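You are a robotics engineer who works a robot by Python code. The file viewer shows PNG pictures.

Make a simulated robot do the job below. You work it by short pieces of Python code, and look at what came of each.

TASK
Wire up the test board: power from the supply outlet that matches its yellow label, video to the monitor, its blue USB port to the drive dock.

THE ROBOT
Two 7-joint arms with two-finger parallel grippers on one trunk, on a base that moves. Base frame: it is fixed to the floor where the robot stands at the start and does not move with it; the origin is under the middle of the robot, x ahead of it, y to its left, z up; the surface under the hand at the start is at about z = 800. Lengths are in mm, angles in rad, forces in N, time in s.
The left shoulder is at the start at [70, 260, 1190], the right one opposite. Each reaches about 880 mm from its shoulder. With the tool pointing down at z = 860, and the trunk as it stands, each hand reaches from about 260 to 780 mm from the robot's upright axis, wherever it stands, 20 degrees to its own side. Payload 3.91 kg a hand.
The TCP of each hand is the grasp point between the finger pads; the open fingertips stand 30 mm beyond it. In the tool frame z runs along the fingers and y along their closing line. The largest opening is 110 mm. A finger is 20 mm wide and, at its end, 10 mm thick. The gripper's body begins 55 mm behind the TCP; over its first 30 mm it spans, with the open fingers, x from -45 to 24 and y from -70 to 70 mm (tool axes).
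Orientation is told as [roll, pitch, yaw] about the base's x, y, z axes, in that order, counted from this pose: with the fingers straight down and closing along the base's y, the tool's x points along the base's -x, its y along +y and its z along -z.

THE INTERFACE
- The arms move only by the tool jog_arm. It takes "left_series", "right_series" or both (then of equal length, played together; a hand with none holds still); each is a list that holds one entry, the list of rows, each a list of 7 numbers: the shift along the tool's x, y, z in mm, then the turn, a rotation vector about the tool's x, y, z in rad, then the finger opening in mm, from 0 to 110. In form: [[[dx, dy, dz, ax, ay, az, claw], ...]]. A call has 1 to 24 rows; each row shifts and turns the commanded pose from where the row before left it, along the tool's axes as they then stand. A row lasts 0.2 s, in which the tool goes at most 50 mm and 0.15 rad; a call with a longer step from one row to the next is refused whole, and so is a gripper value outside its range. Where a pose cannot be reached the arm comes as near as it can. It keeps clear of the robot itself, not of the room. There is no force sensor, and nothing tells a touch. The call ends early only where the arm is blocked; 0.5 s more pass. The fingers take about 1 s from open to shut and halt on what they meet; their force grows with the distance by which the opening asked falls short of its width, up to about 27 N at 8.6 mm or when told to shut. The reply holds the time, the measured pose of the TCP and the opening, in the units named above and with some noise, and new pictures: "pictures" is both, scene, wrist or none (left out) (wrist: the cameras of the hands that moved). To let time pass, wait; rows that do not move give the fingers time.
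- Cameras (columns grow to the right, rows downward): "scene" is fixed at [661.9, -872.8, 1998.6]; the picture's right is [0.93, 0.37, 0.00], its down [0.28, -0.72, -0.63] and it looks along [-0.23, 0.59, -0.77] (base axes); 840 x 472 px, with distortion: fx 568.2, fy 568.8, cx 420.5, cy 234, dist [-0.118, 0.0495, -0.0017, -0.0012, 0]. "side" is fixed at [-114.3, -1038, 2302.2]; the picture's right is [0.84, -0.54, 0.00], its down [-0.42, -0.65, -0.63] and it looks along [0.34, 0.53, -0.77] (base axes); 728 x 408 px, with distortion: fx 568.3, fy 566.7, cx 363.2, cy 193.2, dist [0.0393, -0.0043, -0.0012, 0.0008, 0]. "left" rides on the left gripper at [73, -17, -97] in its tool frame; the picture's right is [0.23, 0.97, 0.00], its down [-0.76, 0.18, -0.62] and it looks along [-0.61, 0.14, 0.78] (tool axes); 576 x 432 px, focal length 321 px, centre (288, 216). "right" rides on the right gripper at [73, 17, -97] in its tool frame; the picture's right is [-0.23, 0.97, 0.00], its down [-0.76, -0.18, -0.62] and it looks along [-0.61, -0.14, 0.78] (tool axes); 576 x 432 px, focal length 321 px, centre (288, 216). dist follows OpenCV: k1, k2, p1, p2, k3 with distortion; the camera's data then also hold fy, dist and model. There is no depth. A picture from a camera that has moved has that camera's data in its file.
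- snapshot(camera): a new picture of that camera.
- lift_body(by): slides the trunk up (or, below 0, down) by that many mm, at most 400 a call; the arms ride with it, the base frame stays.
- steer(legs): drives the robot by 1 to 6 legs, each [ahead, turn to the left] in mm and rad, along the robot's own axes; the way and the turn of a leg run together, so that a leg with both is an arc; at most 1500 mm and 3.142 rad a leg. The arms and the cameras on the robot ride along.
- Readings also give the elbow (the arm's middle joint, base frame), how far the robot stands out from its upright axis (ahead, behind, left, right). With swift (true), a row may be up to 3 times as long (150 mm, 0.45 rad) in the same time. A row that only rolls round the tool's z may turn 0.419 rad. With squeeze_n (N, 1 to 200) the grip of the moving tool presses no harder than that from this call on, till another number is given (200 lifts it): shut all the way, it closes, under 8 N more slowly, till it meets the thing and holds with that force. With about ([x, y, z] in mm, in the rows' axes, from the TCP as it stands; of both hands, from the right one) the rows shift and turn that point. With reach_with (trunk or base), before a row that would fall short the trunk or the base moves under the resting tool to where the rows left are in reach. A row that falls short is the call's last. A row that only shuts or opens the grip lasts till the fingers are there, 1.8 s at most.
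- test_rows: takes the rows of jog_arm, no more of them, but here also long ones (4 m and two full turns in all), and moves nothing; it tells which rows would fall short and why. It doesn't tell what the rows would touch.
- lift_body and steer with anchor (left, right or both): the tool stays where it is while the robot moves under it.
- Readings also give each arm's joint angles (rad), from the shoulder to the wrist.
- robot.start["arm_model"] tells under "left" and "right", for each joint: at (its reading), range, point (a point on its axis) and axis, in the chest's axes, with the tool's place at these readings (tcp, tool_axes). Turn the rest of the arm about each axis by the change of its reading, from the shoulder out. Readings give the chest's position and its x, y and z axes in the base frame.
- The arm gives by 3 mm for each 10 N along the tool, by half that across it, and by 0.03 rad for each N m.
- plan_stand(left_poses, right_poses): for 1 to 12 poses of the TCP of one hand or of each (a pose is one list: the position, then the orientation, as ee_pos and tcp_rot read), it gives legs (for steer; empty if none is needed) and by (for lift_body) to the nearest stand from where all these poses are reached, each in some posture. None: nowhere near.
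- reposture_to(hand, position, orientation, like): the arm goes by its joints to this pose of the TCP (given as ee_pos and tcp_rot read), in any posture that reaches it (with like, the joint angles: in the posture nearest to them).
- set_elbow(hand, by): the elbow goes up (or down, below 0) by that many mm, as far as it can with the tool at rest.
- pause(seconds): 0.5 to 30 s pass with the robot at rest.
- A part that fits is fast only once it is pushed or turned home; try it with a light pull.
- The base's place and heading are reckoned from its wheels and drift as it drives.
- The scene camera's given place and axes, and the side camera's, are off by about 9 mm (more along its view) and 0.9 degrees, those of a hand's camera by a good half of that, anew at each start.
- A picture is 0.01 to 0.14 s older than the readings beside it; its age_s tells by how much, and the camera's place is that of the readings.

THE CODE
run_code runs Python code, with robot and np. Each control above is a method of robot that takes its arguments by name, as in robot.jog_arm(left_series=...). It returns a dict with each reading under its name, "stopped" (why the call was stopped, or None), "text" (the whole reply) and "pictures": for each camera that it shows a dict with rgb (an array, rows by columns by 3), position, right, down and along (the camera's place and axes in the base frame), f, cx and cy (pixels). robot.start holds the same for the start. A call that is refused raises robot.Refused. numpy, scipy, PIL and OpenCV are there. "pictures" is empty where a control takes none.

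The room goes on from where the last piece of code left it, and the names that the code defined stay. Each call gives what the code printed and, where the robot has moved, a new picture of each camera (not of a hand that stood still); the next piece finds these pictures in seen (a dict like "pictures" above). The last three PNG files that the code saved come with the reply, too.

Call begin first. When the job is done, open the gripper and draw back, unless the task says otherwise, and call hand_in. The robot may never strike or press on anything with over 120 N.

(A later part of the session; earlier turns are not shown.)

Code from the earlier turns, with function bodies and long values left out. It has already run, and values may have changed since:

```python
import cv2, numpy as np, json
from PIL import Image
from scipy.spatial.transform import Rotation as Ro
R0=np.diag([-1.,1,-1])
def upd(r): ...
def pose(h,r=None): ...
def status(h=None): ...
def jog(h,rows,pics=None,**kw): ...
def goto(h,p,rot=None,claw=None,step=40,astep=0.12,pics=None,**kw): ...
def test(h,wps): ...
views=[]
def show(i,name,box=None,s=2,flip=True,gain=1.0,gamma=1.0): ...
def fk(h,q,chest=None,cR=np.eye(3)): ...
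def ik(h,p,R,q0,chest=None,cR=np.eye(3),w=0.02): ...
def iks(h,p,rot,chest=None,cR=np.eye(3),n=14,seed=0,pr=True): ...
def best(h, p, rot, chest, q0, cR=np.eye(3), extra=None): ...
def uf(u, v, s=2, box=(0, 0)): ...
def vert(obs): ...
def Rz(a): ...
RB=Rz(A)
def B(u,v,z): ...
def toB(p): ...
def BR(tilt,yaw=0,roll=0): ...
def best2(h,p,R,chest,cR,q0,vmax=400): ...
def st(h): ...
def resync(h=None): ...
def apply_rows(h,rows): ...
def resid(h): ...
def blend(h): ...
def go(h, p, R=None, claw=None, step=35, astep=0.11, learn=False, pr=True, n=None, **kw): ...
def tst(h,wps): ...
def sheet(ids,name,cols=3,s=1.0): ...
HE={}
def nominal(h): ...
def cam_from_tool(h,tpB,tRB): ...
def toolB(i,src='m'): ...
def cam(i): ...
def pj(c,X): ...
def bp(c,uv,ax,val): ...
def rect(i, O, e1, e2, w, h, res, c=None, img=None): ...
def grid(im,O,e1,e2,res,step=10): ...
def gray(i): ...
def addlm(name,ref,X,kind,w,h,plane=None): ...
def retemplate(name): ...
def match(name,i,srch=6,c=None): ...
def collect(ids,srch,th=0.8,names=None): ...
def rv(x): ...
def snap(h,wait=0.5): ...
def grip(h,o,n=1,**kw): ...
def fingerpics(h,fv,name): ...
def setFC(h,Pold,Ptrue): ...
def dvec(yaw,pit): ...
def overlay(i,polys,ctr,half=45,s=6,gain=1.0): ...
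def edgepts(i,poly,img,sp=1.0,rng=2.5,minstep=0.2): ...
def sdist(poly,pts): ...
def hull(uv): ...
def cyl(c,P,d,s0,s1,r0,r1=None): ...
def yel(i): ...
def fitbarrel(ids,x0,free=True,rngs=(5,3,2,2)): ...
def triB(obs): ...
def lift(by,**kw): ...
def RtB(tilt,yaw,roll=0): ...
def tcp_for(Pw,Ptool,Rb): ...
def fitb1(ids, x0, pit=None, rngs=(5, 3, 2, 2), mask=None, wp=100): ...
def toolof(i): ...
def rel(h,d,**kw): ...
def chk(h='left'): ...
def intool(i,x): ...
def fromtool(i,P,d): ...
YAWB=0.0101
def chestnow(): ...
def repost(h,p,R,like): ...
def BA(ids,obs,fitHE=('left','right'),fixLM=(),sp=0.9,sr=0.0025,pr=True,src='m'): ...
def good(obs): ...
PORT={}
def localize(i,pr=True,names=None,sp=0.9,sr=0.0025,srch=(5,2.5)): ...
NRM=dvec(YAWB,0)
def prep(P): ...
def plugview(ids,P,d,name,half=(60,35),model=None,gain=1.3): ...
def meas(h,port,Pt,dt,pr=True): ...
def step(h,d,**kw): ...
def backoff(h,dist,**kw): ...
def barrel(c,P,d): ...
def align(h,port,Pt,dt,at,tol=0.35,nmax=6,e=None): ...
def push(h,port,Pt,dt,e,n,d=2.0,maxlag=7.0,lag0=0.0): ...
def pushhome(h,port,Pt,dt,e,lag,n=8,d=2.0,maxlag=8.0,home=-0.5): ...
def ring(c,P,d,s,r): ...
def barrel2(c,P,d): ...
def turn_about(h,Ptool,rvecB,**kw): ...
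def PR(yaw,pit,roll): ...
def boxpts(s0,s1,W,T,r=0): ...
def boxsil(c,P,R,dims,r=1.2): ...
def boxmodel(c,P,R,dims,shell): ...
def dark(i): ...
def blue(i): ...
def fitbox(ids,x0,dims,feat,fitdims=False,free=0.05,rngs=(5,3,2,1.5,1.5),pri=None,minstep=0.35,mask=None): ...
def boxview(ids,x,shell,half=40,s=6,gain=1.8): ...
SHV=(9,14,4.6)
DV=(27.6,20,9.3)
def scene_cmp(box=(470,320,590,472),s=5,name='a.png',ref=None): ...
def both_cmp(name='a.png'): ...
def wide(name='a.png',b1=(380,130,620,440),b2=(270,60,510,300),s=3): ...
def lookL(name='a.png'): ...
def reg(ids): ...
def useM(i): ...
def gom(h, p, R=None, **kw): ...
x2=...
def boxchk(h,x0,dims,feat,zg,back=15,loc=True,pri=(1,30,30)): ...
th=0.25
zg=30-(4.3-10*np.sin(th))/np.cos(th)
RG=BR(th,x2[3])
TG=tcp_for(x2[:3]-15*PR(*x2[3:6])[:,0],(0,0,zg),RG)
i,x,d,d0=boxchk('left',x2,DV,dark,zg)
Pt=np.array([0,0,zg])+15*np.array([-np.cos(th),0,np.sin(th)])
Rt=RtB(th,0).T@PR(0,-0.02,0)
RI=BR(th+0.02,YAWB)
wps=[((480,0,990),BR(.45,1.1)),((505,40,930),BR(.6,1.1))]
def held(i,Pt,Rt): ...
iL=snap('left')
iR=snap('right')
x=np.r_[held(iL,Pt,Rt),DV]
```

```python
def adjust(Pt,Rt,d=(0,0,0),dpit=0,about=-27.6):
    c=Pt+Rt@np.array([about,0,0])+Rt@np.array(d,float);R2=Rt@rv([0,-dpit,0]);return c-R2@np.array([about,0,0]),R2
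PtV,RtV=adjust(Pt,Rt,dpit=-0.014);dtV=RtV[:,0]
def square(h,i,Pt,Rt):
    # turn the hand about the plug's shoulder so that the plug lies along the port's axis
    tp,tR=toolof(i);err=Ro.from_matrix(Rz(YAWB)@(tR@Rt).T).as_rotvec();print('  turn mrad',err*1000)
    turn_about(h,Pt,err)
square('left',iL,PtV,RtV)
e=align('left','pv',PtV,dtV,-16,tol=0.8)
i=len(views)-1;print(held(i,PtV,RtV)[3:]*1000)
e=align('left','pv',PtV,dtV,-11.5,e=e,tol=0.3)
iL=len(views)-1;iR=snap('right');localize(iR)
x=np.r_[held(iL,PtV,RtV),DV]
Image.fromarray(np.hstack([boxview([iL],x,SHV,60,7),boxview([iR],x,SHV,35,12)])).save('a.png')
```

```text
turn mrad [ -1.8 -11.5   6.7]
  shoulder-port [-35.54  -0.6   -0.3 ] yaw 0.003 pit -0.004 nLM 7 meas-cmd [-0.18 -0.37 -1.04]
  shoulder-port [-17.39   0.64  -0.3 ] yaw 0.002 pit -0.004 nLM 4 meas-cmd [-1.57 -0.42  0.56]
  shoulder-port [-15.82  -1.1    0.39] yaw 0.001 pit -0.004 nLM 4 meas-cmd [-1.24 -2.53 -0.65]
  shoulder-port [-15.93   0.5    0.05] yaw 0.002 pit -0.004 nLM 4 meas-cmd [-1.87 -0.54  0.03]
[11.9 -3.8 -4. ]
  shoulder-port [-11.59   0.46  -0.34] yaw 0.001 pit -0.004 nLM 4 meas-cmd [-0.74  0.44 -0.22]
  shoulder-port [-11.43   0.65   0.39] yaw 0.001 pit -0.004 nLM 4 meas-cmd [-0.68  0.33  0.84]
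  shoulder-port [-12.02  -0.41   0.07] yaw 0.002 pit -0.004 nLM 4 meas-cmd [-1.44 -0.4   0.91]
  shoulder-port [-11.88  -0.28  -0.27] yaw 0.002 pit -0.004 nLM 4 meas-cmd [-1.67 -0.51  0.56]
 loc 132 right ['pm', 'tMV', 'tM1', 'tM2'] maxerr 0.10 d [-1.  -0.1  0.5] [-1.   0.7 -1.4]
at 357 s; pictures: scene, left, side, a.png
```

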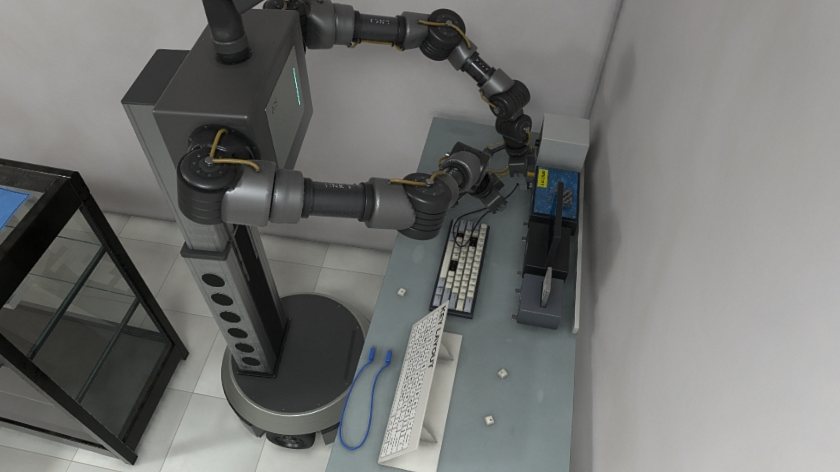

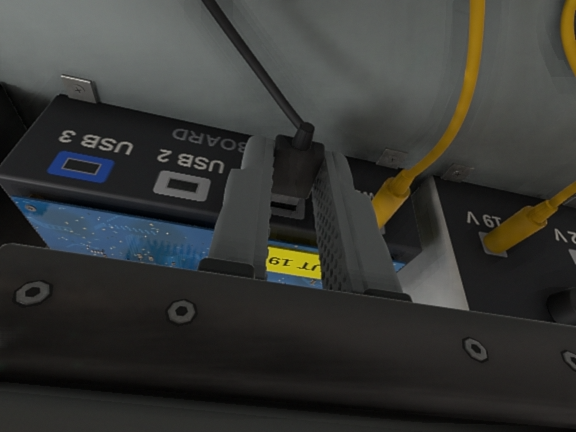

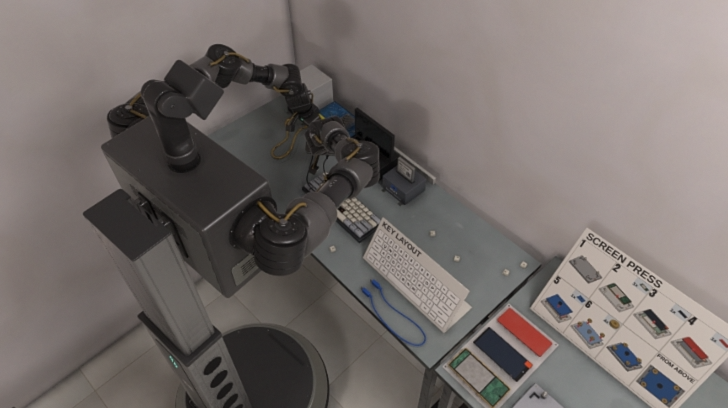

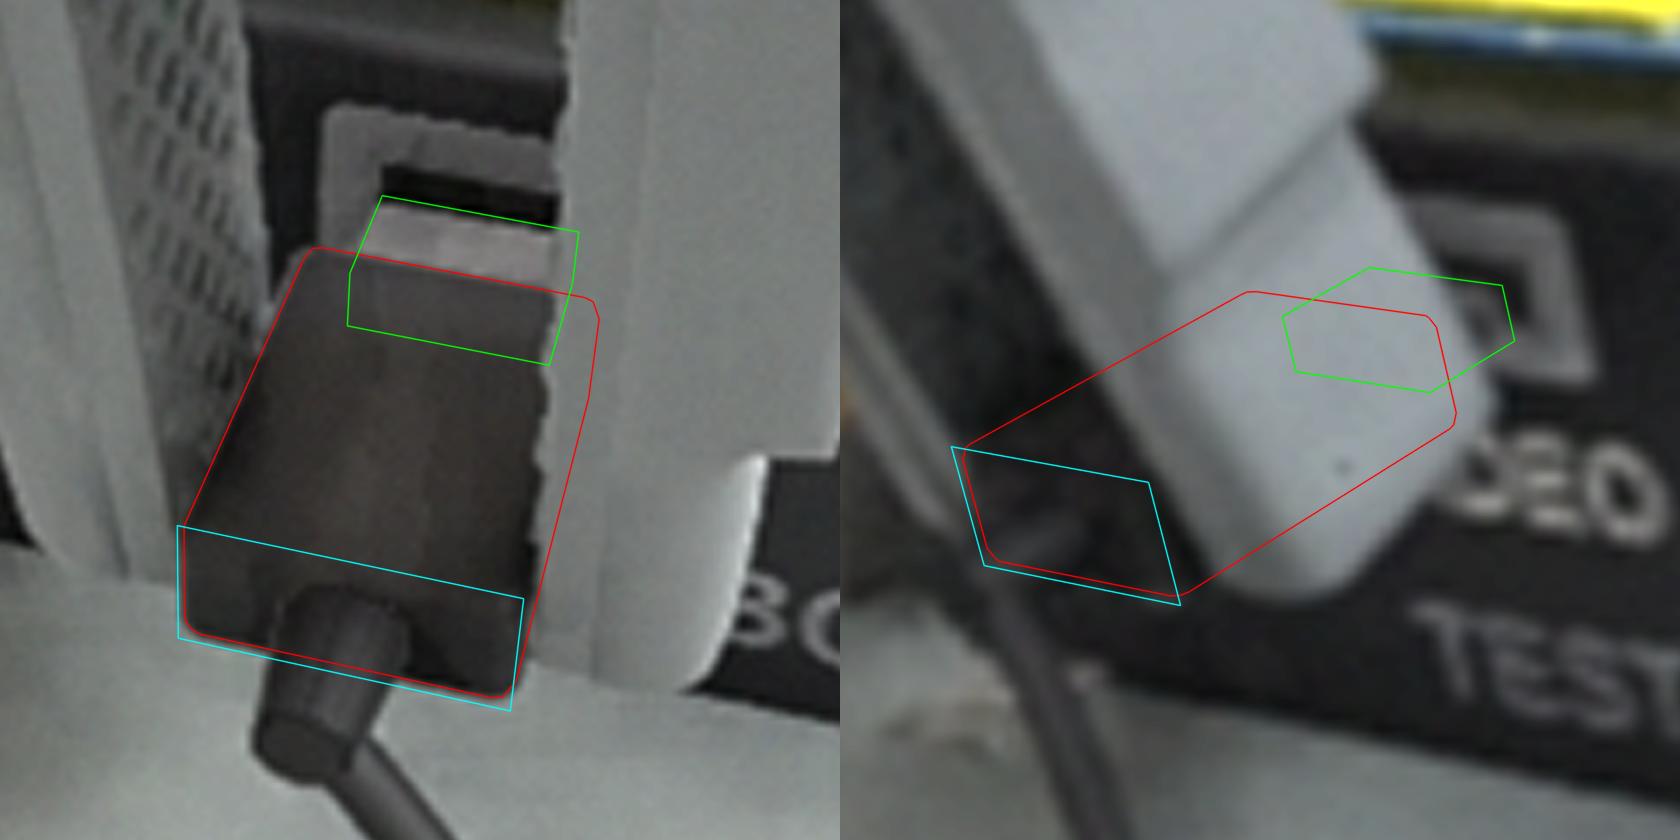

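```python
step('left',[1.5,0.2,0.2]);i,e=meas('left','pv',PtV,dtV,False)
step('left',[1.5,-0.6*e[1],-0.6*e[2]]);i,e=meas('left','pv',PtV,dtV,False)
i,e,lag=push('left','pv',PtV,dtV,e,3,maxlag=4)
x=np.r_[held(i,PtV,RtV),DV];Image.fromarray(boxview([i],x,SHV,60,7)).save('a.png')
```

```text
shoulder-port [-10.22   0.25  -0.57] yaw 0.002 pit -0.004 nLM 4 meas-cmd [-2.37  0.47 -0.44]
  shoulder-port [-8.88  0.   -0.3 ] yaw 0.004 pit -0.007 nLM 4 meas-cmd [-2.8   0.94 -1.08]
  shoulder-port [-7.49 -0.33 -0.43] yaw 0.003 pit -0.009 nLM 4 meas-cmd [-1.92 -0.06 -0.38]
    lag 0.6
  shoulder-port [-6.68 -0.12 -0.35] yaw 0.002 pit -0.010 nLM 4 meas-cmd [-3.43 -0.15  0.12]
    lag 1.8
  shoulder-port [-5.89 -0.03 -0.4 ] yaw 0.003 pit -0.011 nLM 4 meas-cmd [-5.08  0.09 -1.18]
    lag 3.0
at 362 s; pictures: scene, left, side, a.png
```

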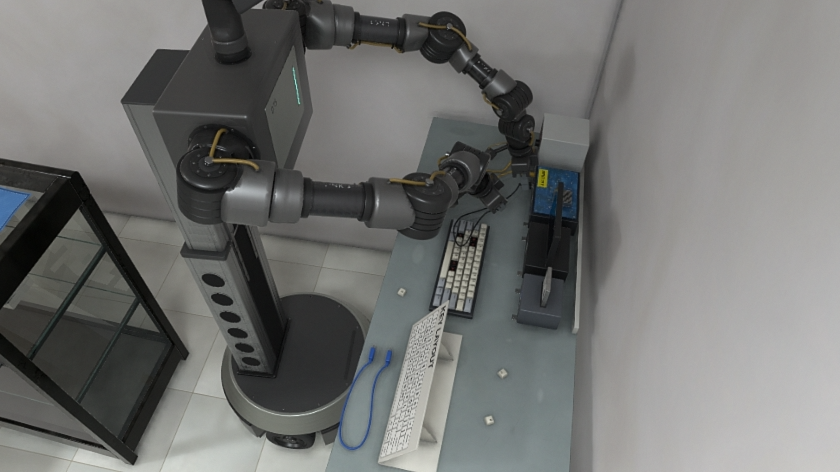

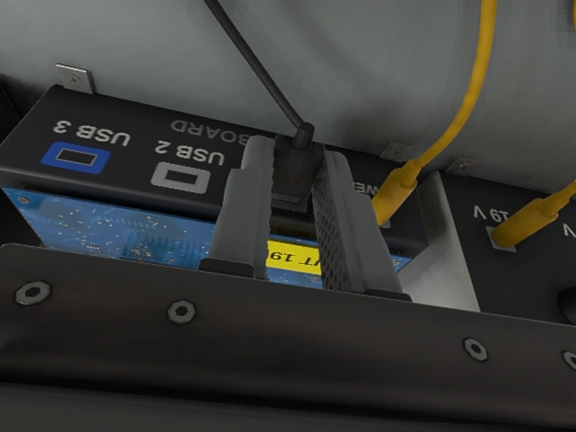

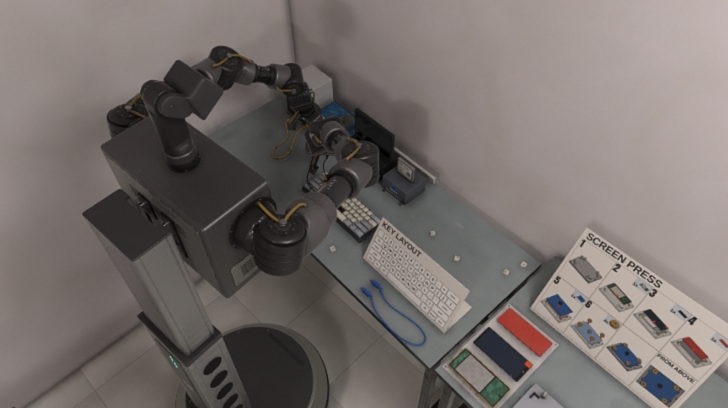

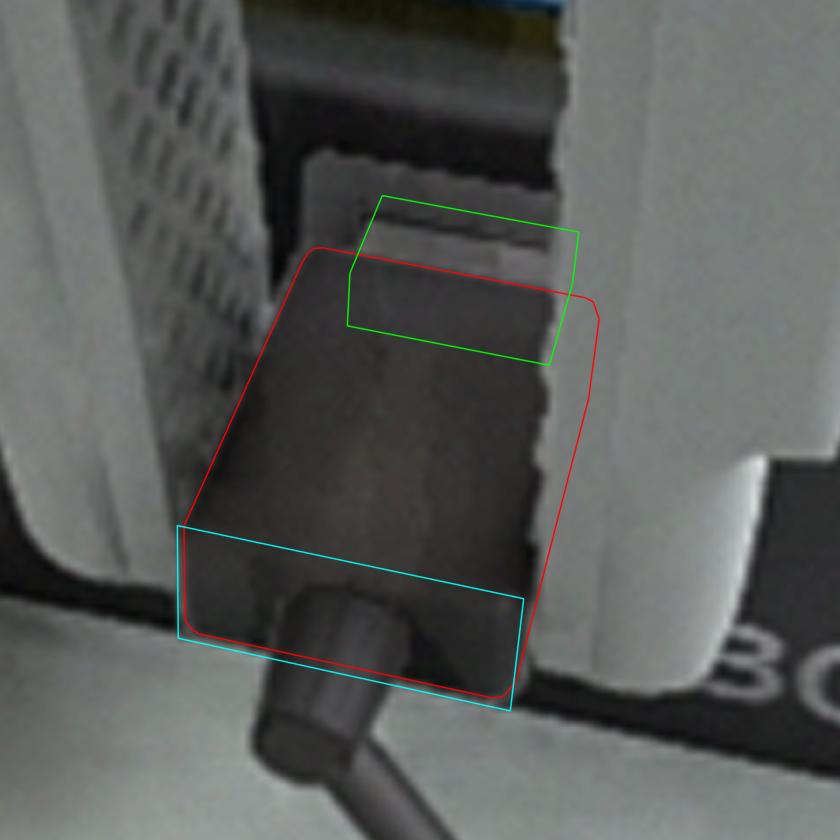

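```python
i,e,lag=pushhome('left','pv',PtV,dtV,e,lag,maxlag=8.5,home=-1.2)
x=np.r_[held(i,PtV,RtV),DV];Image.fromarray(boxview([i],x,SHV,60,7)).save('a.png')
```

```text
shoulder-port [-4.74 -0.05 -0.4 ] yaw -0.000 pit -0.015 nLM 4 meas-cmd [-5.23  0.89  0.72]
    lag 3.9
  shoulder-port [-4.21 -0.03 -0.25] yaw 0.002 pit -0.019 nLM 4 meas-cmd [-6.53  0.16 -0.68]
    lag 5.3
  shoulder-port [-0.3  -0.02 -0.3 ] yaw 0.001 pit -0.014 nLM 5 meas-cmd [-5.59  0.77 -0.48]
    lag 3.4
  shoulder-port [ 0.02  0.   -0.35] yaw -0.000 pit -0.016 nLM 5 meas-cmd [-7.28  0.81 -0.48]
    lag 5.1
  shoulder-port [-0.1   0.   -0.17] yaw 0.001 pit -0.024 nLM 5 meas-cmd [-9.08  0.77 -0.28]
    lag 7.2
at 367 s; pictures: scene, left, side, a.png
```

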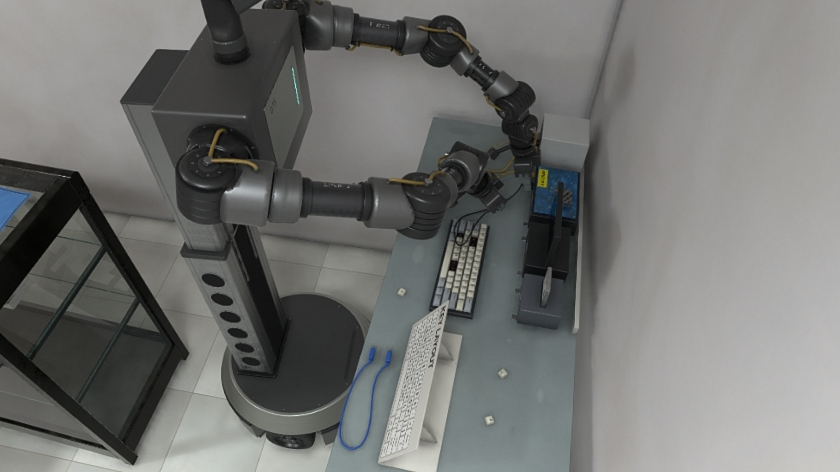

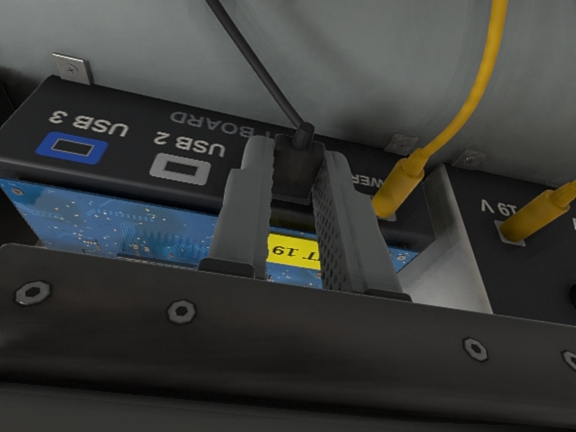

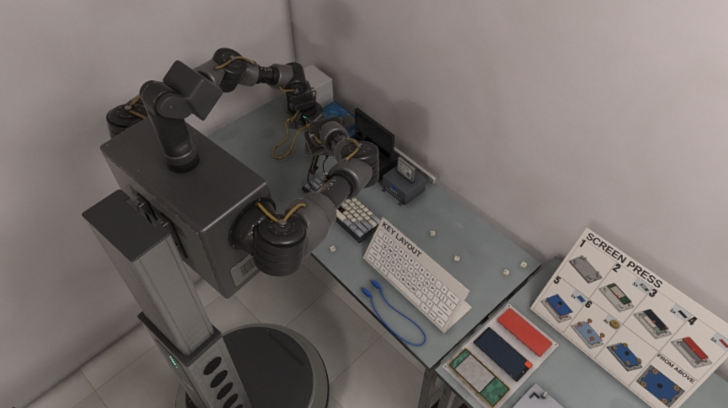

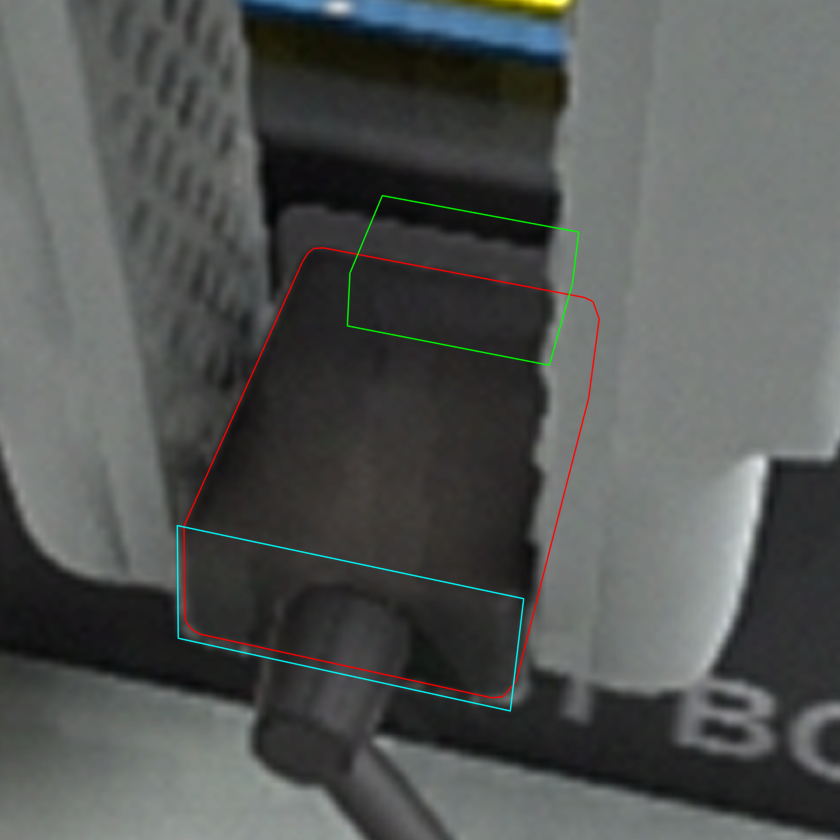

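```python
def finish(h,port,Pt,dt,lag,opn):
    step(h,[-lag-0.3,0,0],step=2);i,e=meas(h,port,Pt,dt,False)
    step(h,[-1.8,0,0],step=2);i,e2=meas(h,port,Pt,dt,False)
    step(h,[2.3,0,0],step=2);i,e3=meas(h,port,Pt,dt,False)
    if e3[0]<e[0]-0.3: print('MOVED OUT');return False
    grip(h,opn);backoff(h,35);return True
if finish('left','pv',PtV,dtV,lag,28):
    rel('left',[-35,10,40],step=15,claw=100)
    iL=snap('left');localize(iL)
    x=np.r_[PORT['pv'],YAWB,0,0,DV];Image.fromarray(boxview([iL],x,SHV,40,10)).save('a.png')
    wide('b.png',b1=(400,130,560,330),b2=(270,100,400,240),s=4)
```

```text
shoulder-port [-0.02  0.   -0.29] yaw 0.000 pit -0.010 nLM 5 meas-cmd [-1.97  0.77 -0.68]
  shoulder-port [-0.11  0.   -0.32] yaw 0.002 pit -0.005 nLM 5 meas-cmd [-0.37  0.81 -0.78]
  shoulder-port [-0.17  0.   -0.2 ] yaw 0.002 pit -0.009 nLM 5 meas-cmd [-2.57  0.79 -0.68]
left opening 28.0
left cmd [580.8 223.6 905.2] res [-0.6 -0.4 -0.3] mrad [-1.1  5.5 -3.8] open 28.0 elb [ 313.1  294.9 1270.5] q [1.47, 0.41, -2.06, 1.07, -0.83, 0.01, 2.2] cz 1319.6
left cmd [545.8 233.6 945.2] res [-3.2  2.5 -0.6] mrad [-1.  -2.5 -4.8] open 99.6 elb [ 289.   342.5 1301.3] q [1.55, 0.56, -2.02, 1.35, -0.9, -0.1, 2.27] cz 1319.6
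 loc 146 left ['p12', 'pu2', 't12', 'tU2', 'tU3', 'tBO', 'lL', 'lR', 'c3', 'c4', 'c5'] maxerr 0.13 d [0.1 0.6 0.7] [-0.1 -0.4  0. ]
at 374 s; pictures: scene, left, side, a.png, b.png
```

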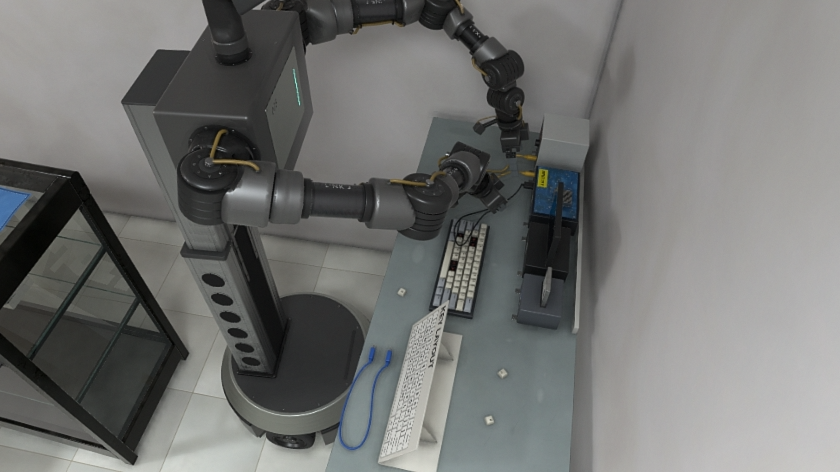

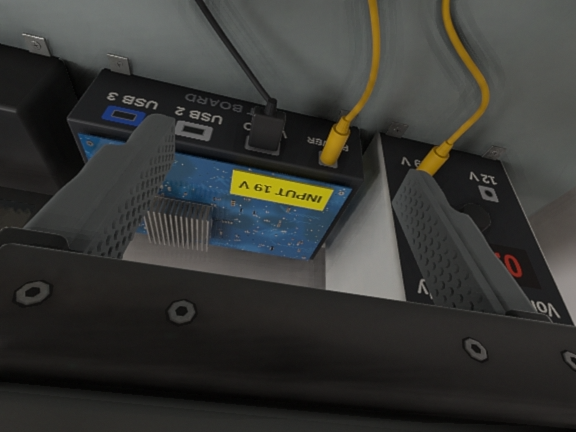

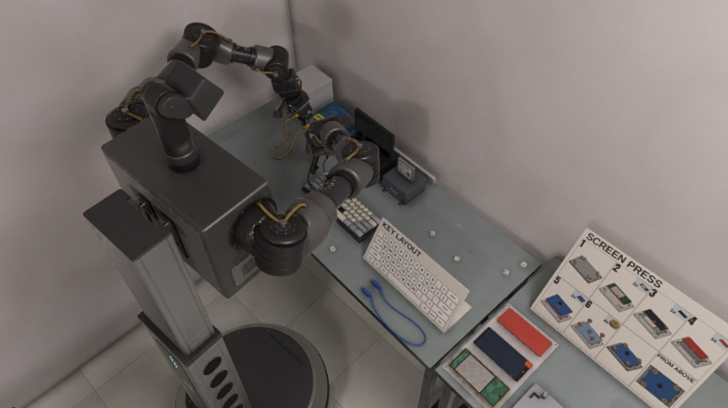

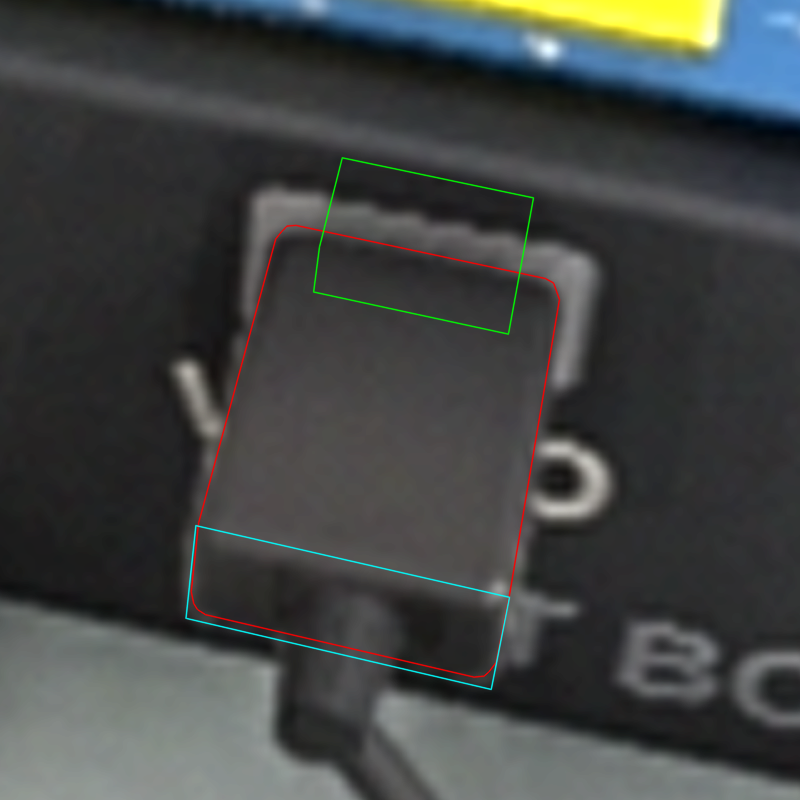

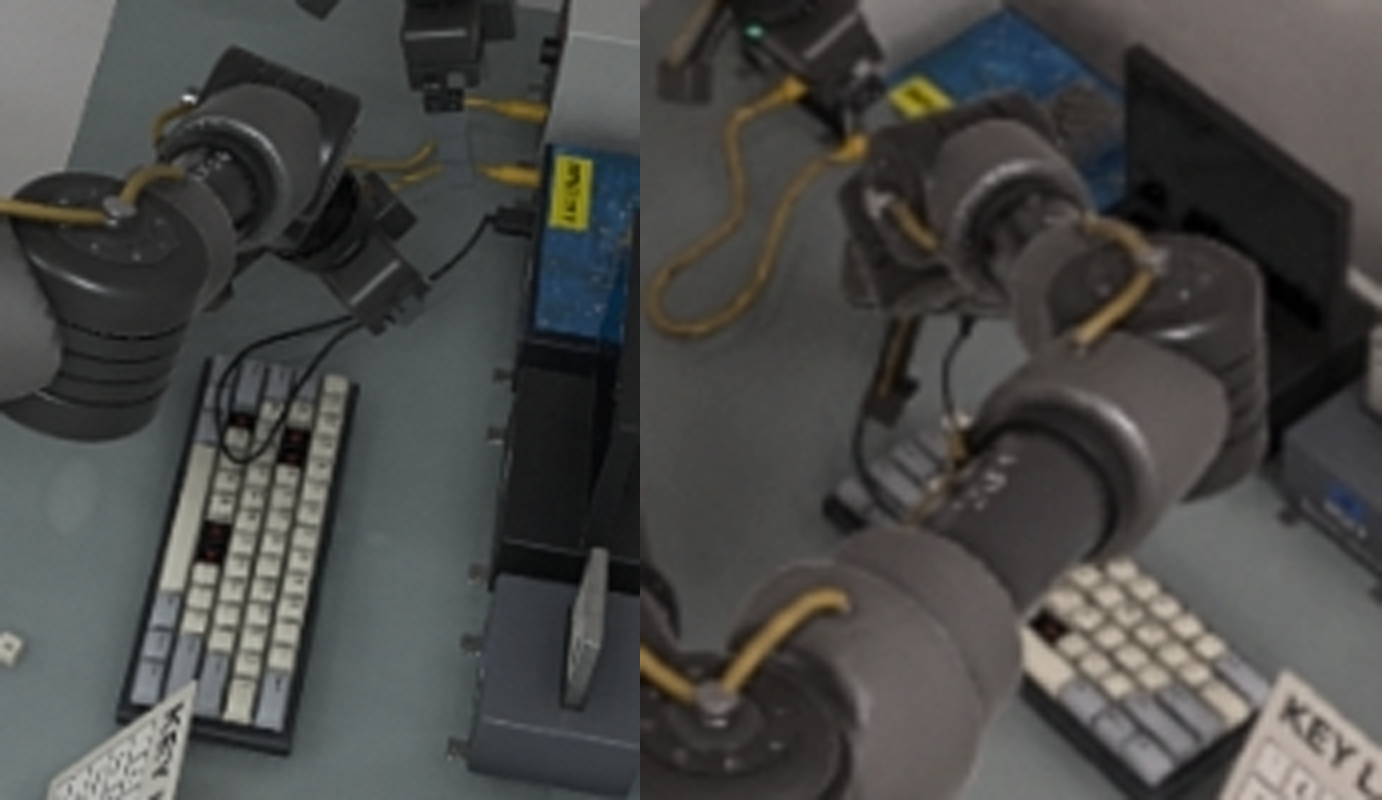

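```python
def RollR(tilt,yaw,roll): return RB@Rz(yaw)@rv([roll,0,0])@rv([0,-tilt,0])@R0
wps=[((480,230,990),BR(.3,-0.5)),((500,190,950),BR(.45,-1.15))]
if tst('left',wps[:1]): go('left',*wps[0])
R1=RollR(0.1,0.15,0.0);R2=RollR(0.1,0.1,0.65)
G1=np.array([558,5,822.])
wps=[((530,20,940),BR(.3,0.4)),(tcp_for(G1+[0,0,60],(0,0,25),R2),R2),(tcp_for(G1,(0,0,25),R2),R2)]
if tst('right',wps):
    for p,R in wps[:2]: gom('right',p,R,step=12,astep=0.06)
    if tst('left',[((500,200,960),BR(.45,-1.15))]): go('left',(500,200,960),BR(.45,-1.15))
    lookL('a.png')
```

```text
test: every row is in reach
left cmd [480. 230. 990.] res [-1.7  0.5 -2.4] mrad [ 2.8  3.  -2.7] open 99.6 elb [ 241.6  399.9 1339.6] q [1.68, 0.75, -2.07, 1.69, -0.86, -0.06, 1.87] cz 1321.4
test: every row is in reach
right cmd [530.4  17.6 940. ] res [2.4 0.3 1.5] mrad [-1.  -2.6 -0.8] open 8.7 elb [ 369.1 -224.2 1238. ] q [1.35, -0.25, -1.64, 0.81, -1.18, -0.35, 2.29] cz 1321.4
right cmd [557.3 -12.8 901.8] res [2.2 0.3 0.4] mrad [ 6.6 -1.2  1. ] open 8.7 elb [ 376.5 -333.7 1168.3] q [1.15, 0.04, -1.39, 0.81, -0.88, 0.04, 2.23] cz 1319.6
test: every row is in reach
left cmd [500. 200. 960.] res [-2.3  1.   0.1] mrad [ 5.5  2.4 -6. ] open 99.6 elb [ 258.9  385.5 1315.5] q [1.61, 0.69, -2.13, 1.47, -0.63, 0.27, 1.16] cz 1322.5
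at 383 s; pictures: scene, right, left, side, a.png
```

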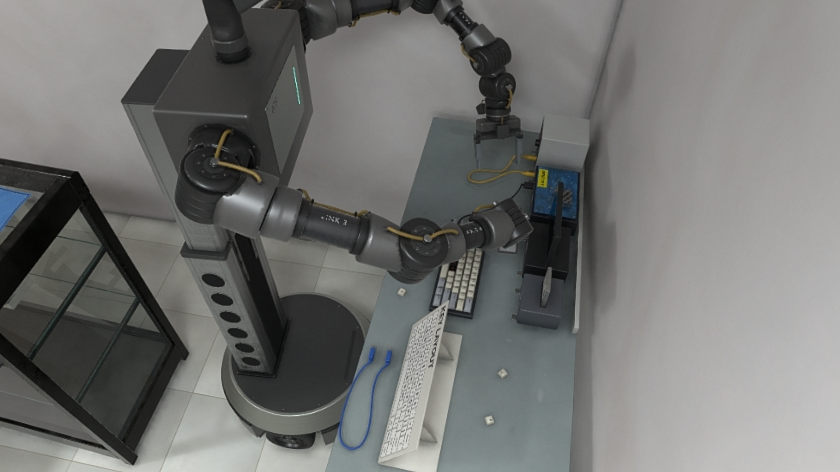

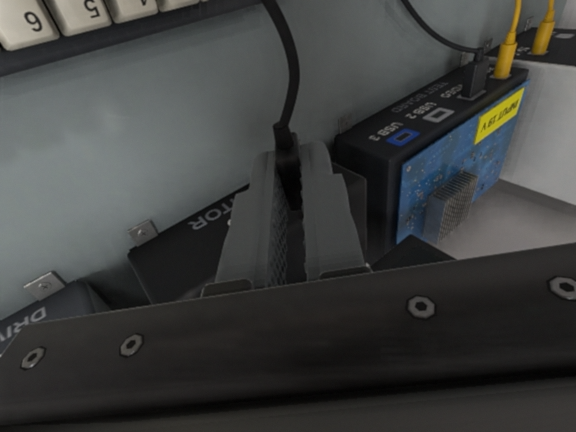

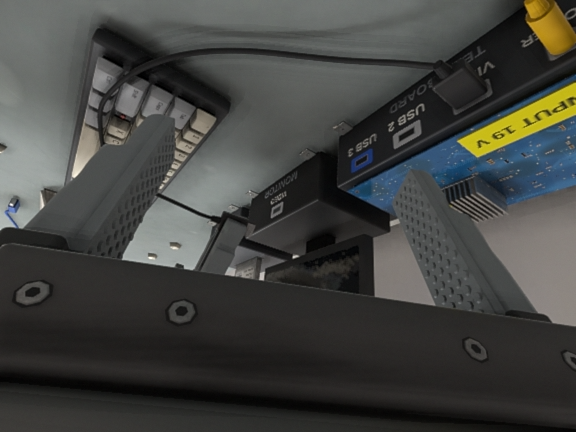

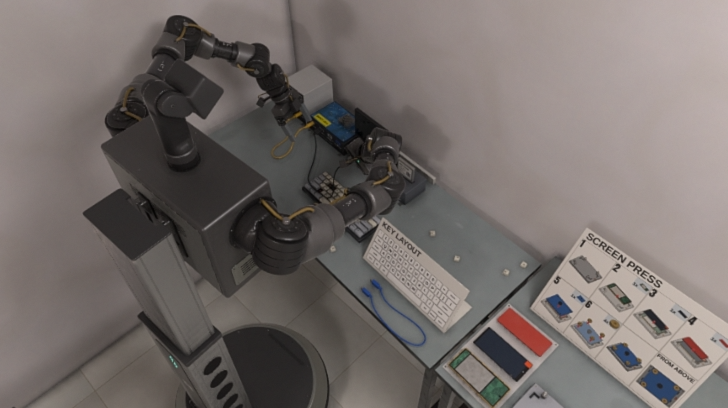

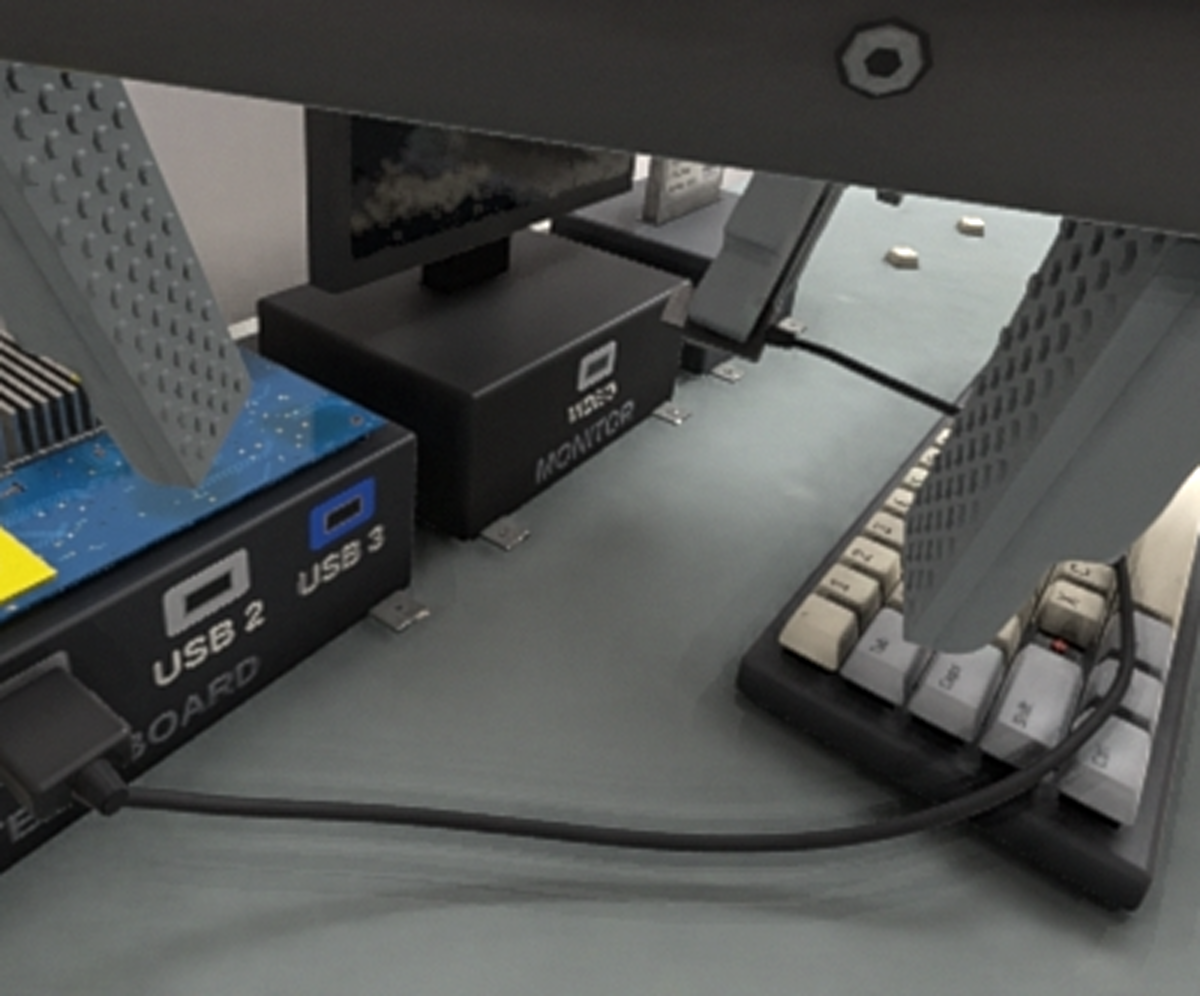

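```python
R2=RollR(0.1,0.0,0.65);G1=np.array([561,5,821.])
T=tcp_for(G1,(0,0,25),R2);Rb=RB.T@R2
for n,pt in dict(bodyFR=(-45,-70,-55),bodyRR=(24,-70,-55),bodyFL=(-45,70,-55),cam=HE['right'][0],finger=(10,-15,30),fingerOpen=(10,-21,30),wrist=(50,-50,-130)).items(): print(n,T+Rb@np.array(pt,float))
if tst('right',[(T,R2)]):
    gom('right',T+[0,0,25],R2,step=8,astep=0.05)
    gom('right',T,R2,step=5)
    iL=lookL('a.png');iR=snap('right');localize(iR);tp,tR=toolof(iR);print(tp+tR@[0,0,25])
```

```text
bodyFR [ 597.8 -101.6  845.6]
bodyRR [529.1 -97.4 840.1]
bodyFL [597.8   9.8 930.3]
cam [480.1 -51.4 919.8]
finger [551.5  -3.3 807.2]
fingerOpen [551.5  -8.1 803.5]
wrist [ 495.8 -125.1  909.5]
test: every row is in reach
right cmd [558.7 -12.6 865.8] res [ 2.1  0.2 -0.2] mrad [ 3.7  2.3 -2.3] open 8.7 elb [ 367.2 -324.3 1151.5] q [1.08, 0.02, -1.41, 0.76, -0.78, 0.0, 2.25] cz 1322.5
right cmd [558.7 -12.6 840.8] res [0.1 2.2 0.3] mrad [ 3.7  2.3 -0.3] open 8.7 elb [ 360.2 -308.5 1138.7] q [1.05, -0.02, -1.43, 0.65, -0.74, 0.05, 2.2] cz 1322.5
 loc 149 right ['pu2', 'pu3', 'tU3'] maxerr 0.05 d [ 0.3 -0.8 -0.2] [0.3 0.  0.1]
[561.6   6.  821.4]
at 387 s; pictures: scene, right, side, a.png
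```

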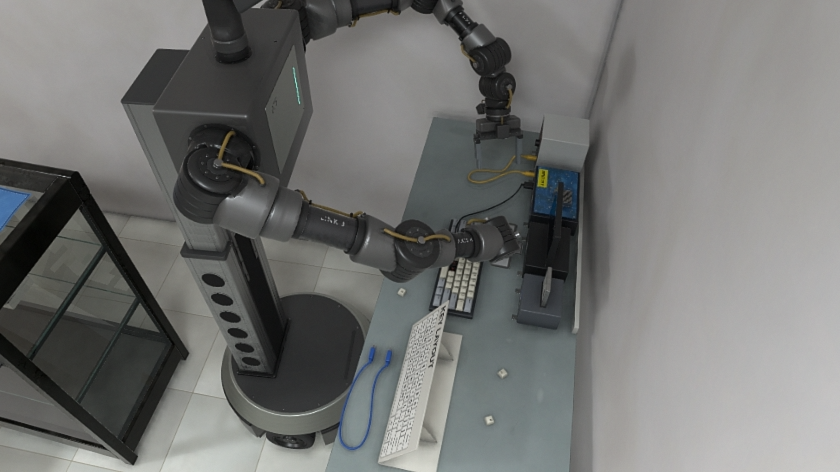

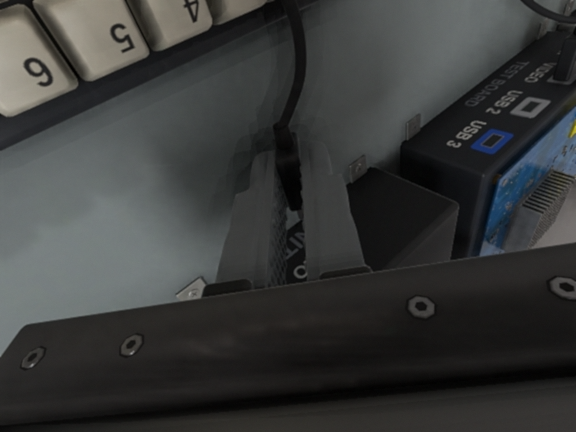

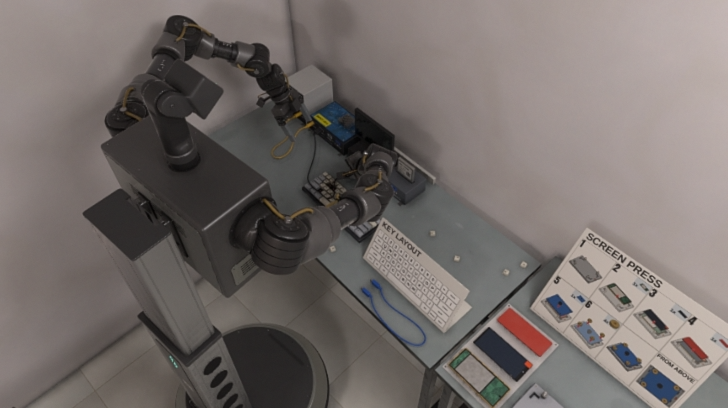

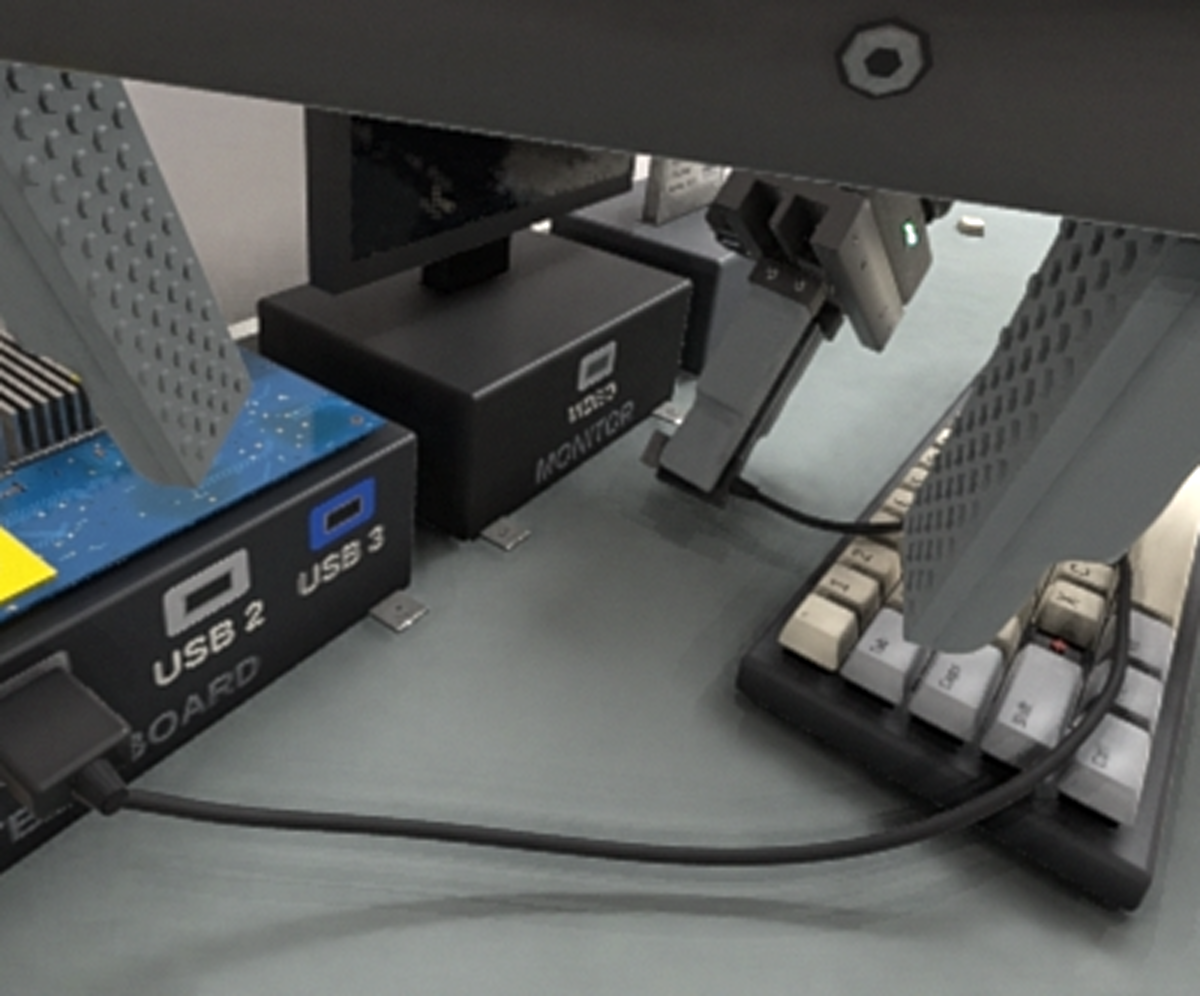

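```python
rel('right',[0,0,-1.5],step=3)
grip('right',22);lookL('a.png')
backoff('right',25);lookL('b.png')
```

```text
right cmd [558.7 -12.6 839.3] res [-0.   0.7  2. ] mrad [ 3.7  2.3 -2.3] open 8.7 elb [ 360.8 -308.1 1139.2] q [1.05, -0.02, -1.43, 0.64, -0.74, 0.06, 2.2] cz 1322.5
right opening 21.8
right cmd [556.2 -27.7 859.1] res [1.4 1.1 0.4] mrad [ 3.6  0.3 -2.3] open 21.8 elb [ 368.1 -343.1 1142.4] q [1.06, 0.07, -1.39, 0.82, -0.78, -0.02, 2.24] cz 1322.5
at 390 s; pictures: scene, right, side, a.png, b.png
```

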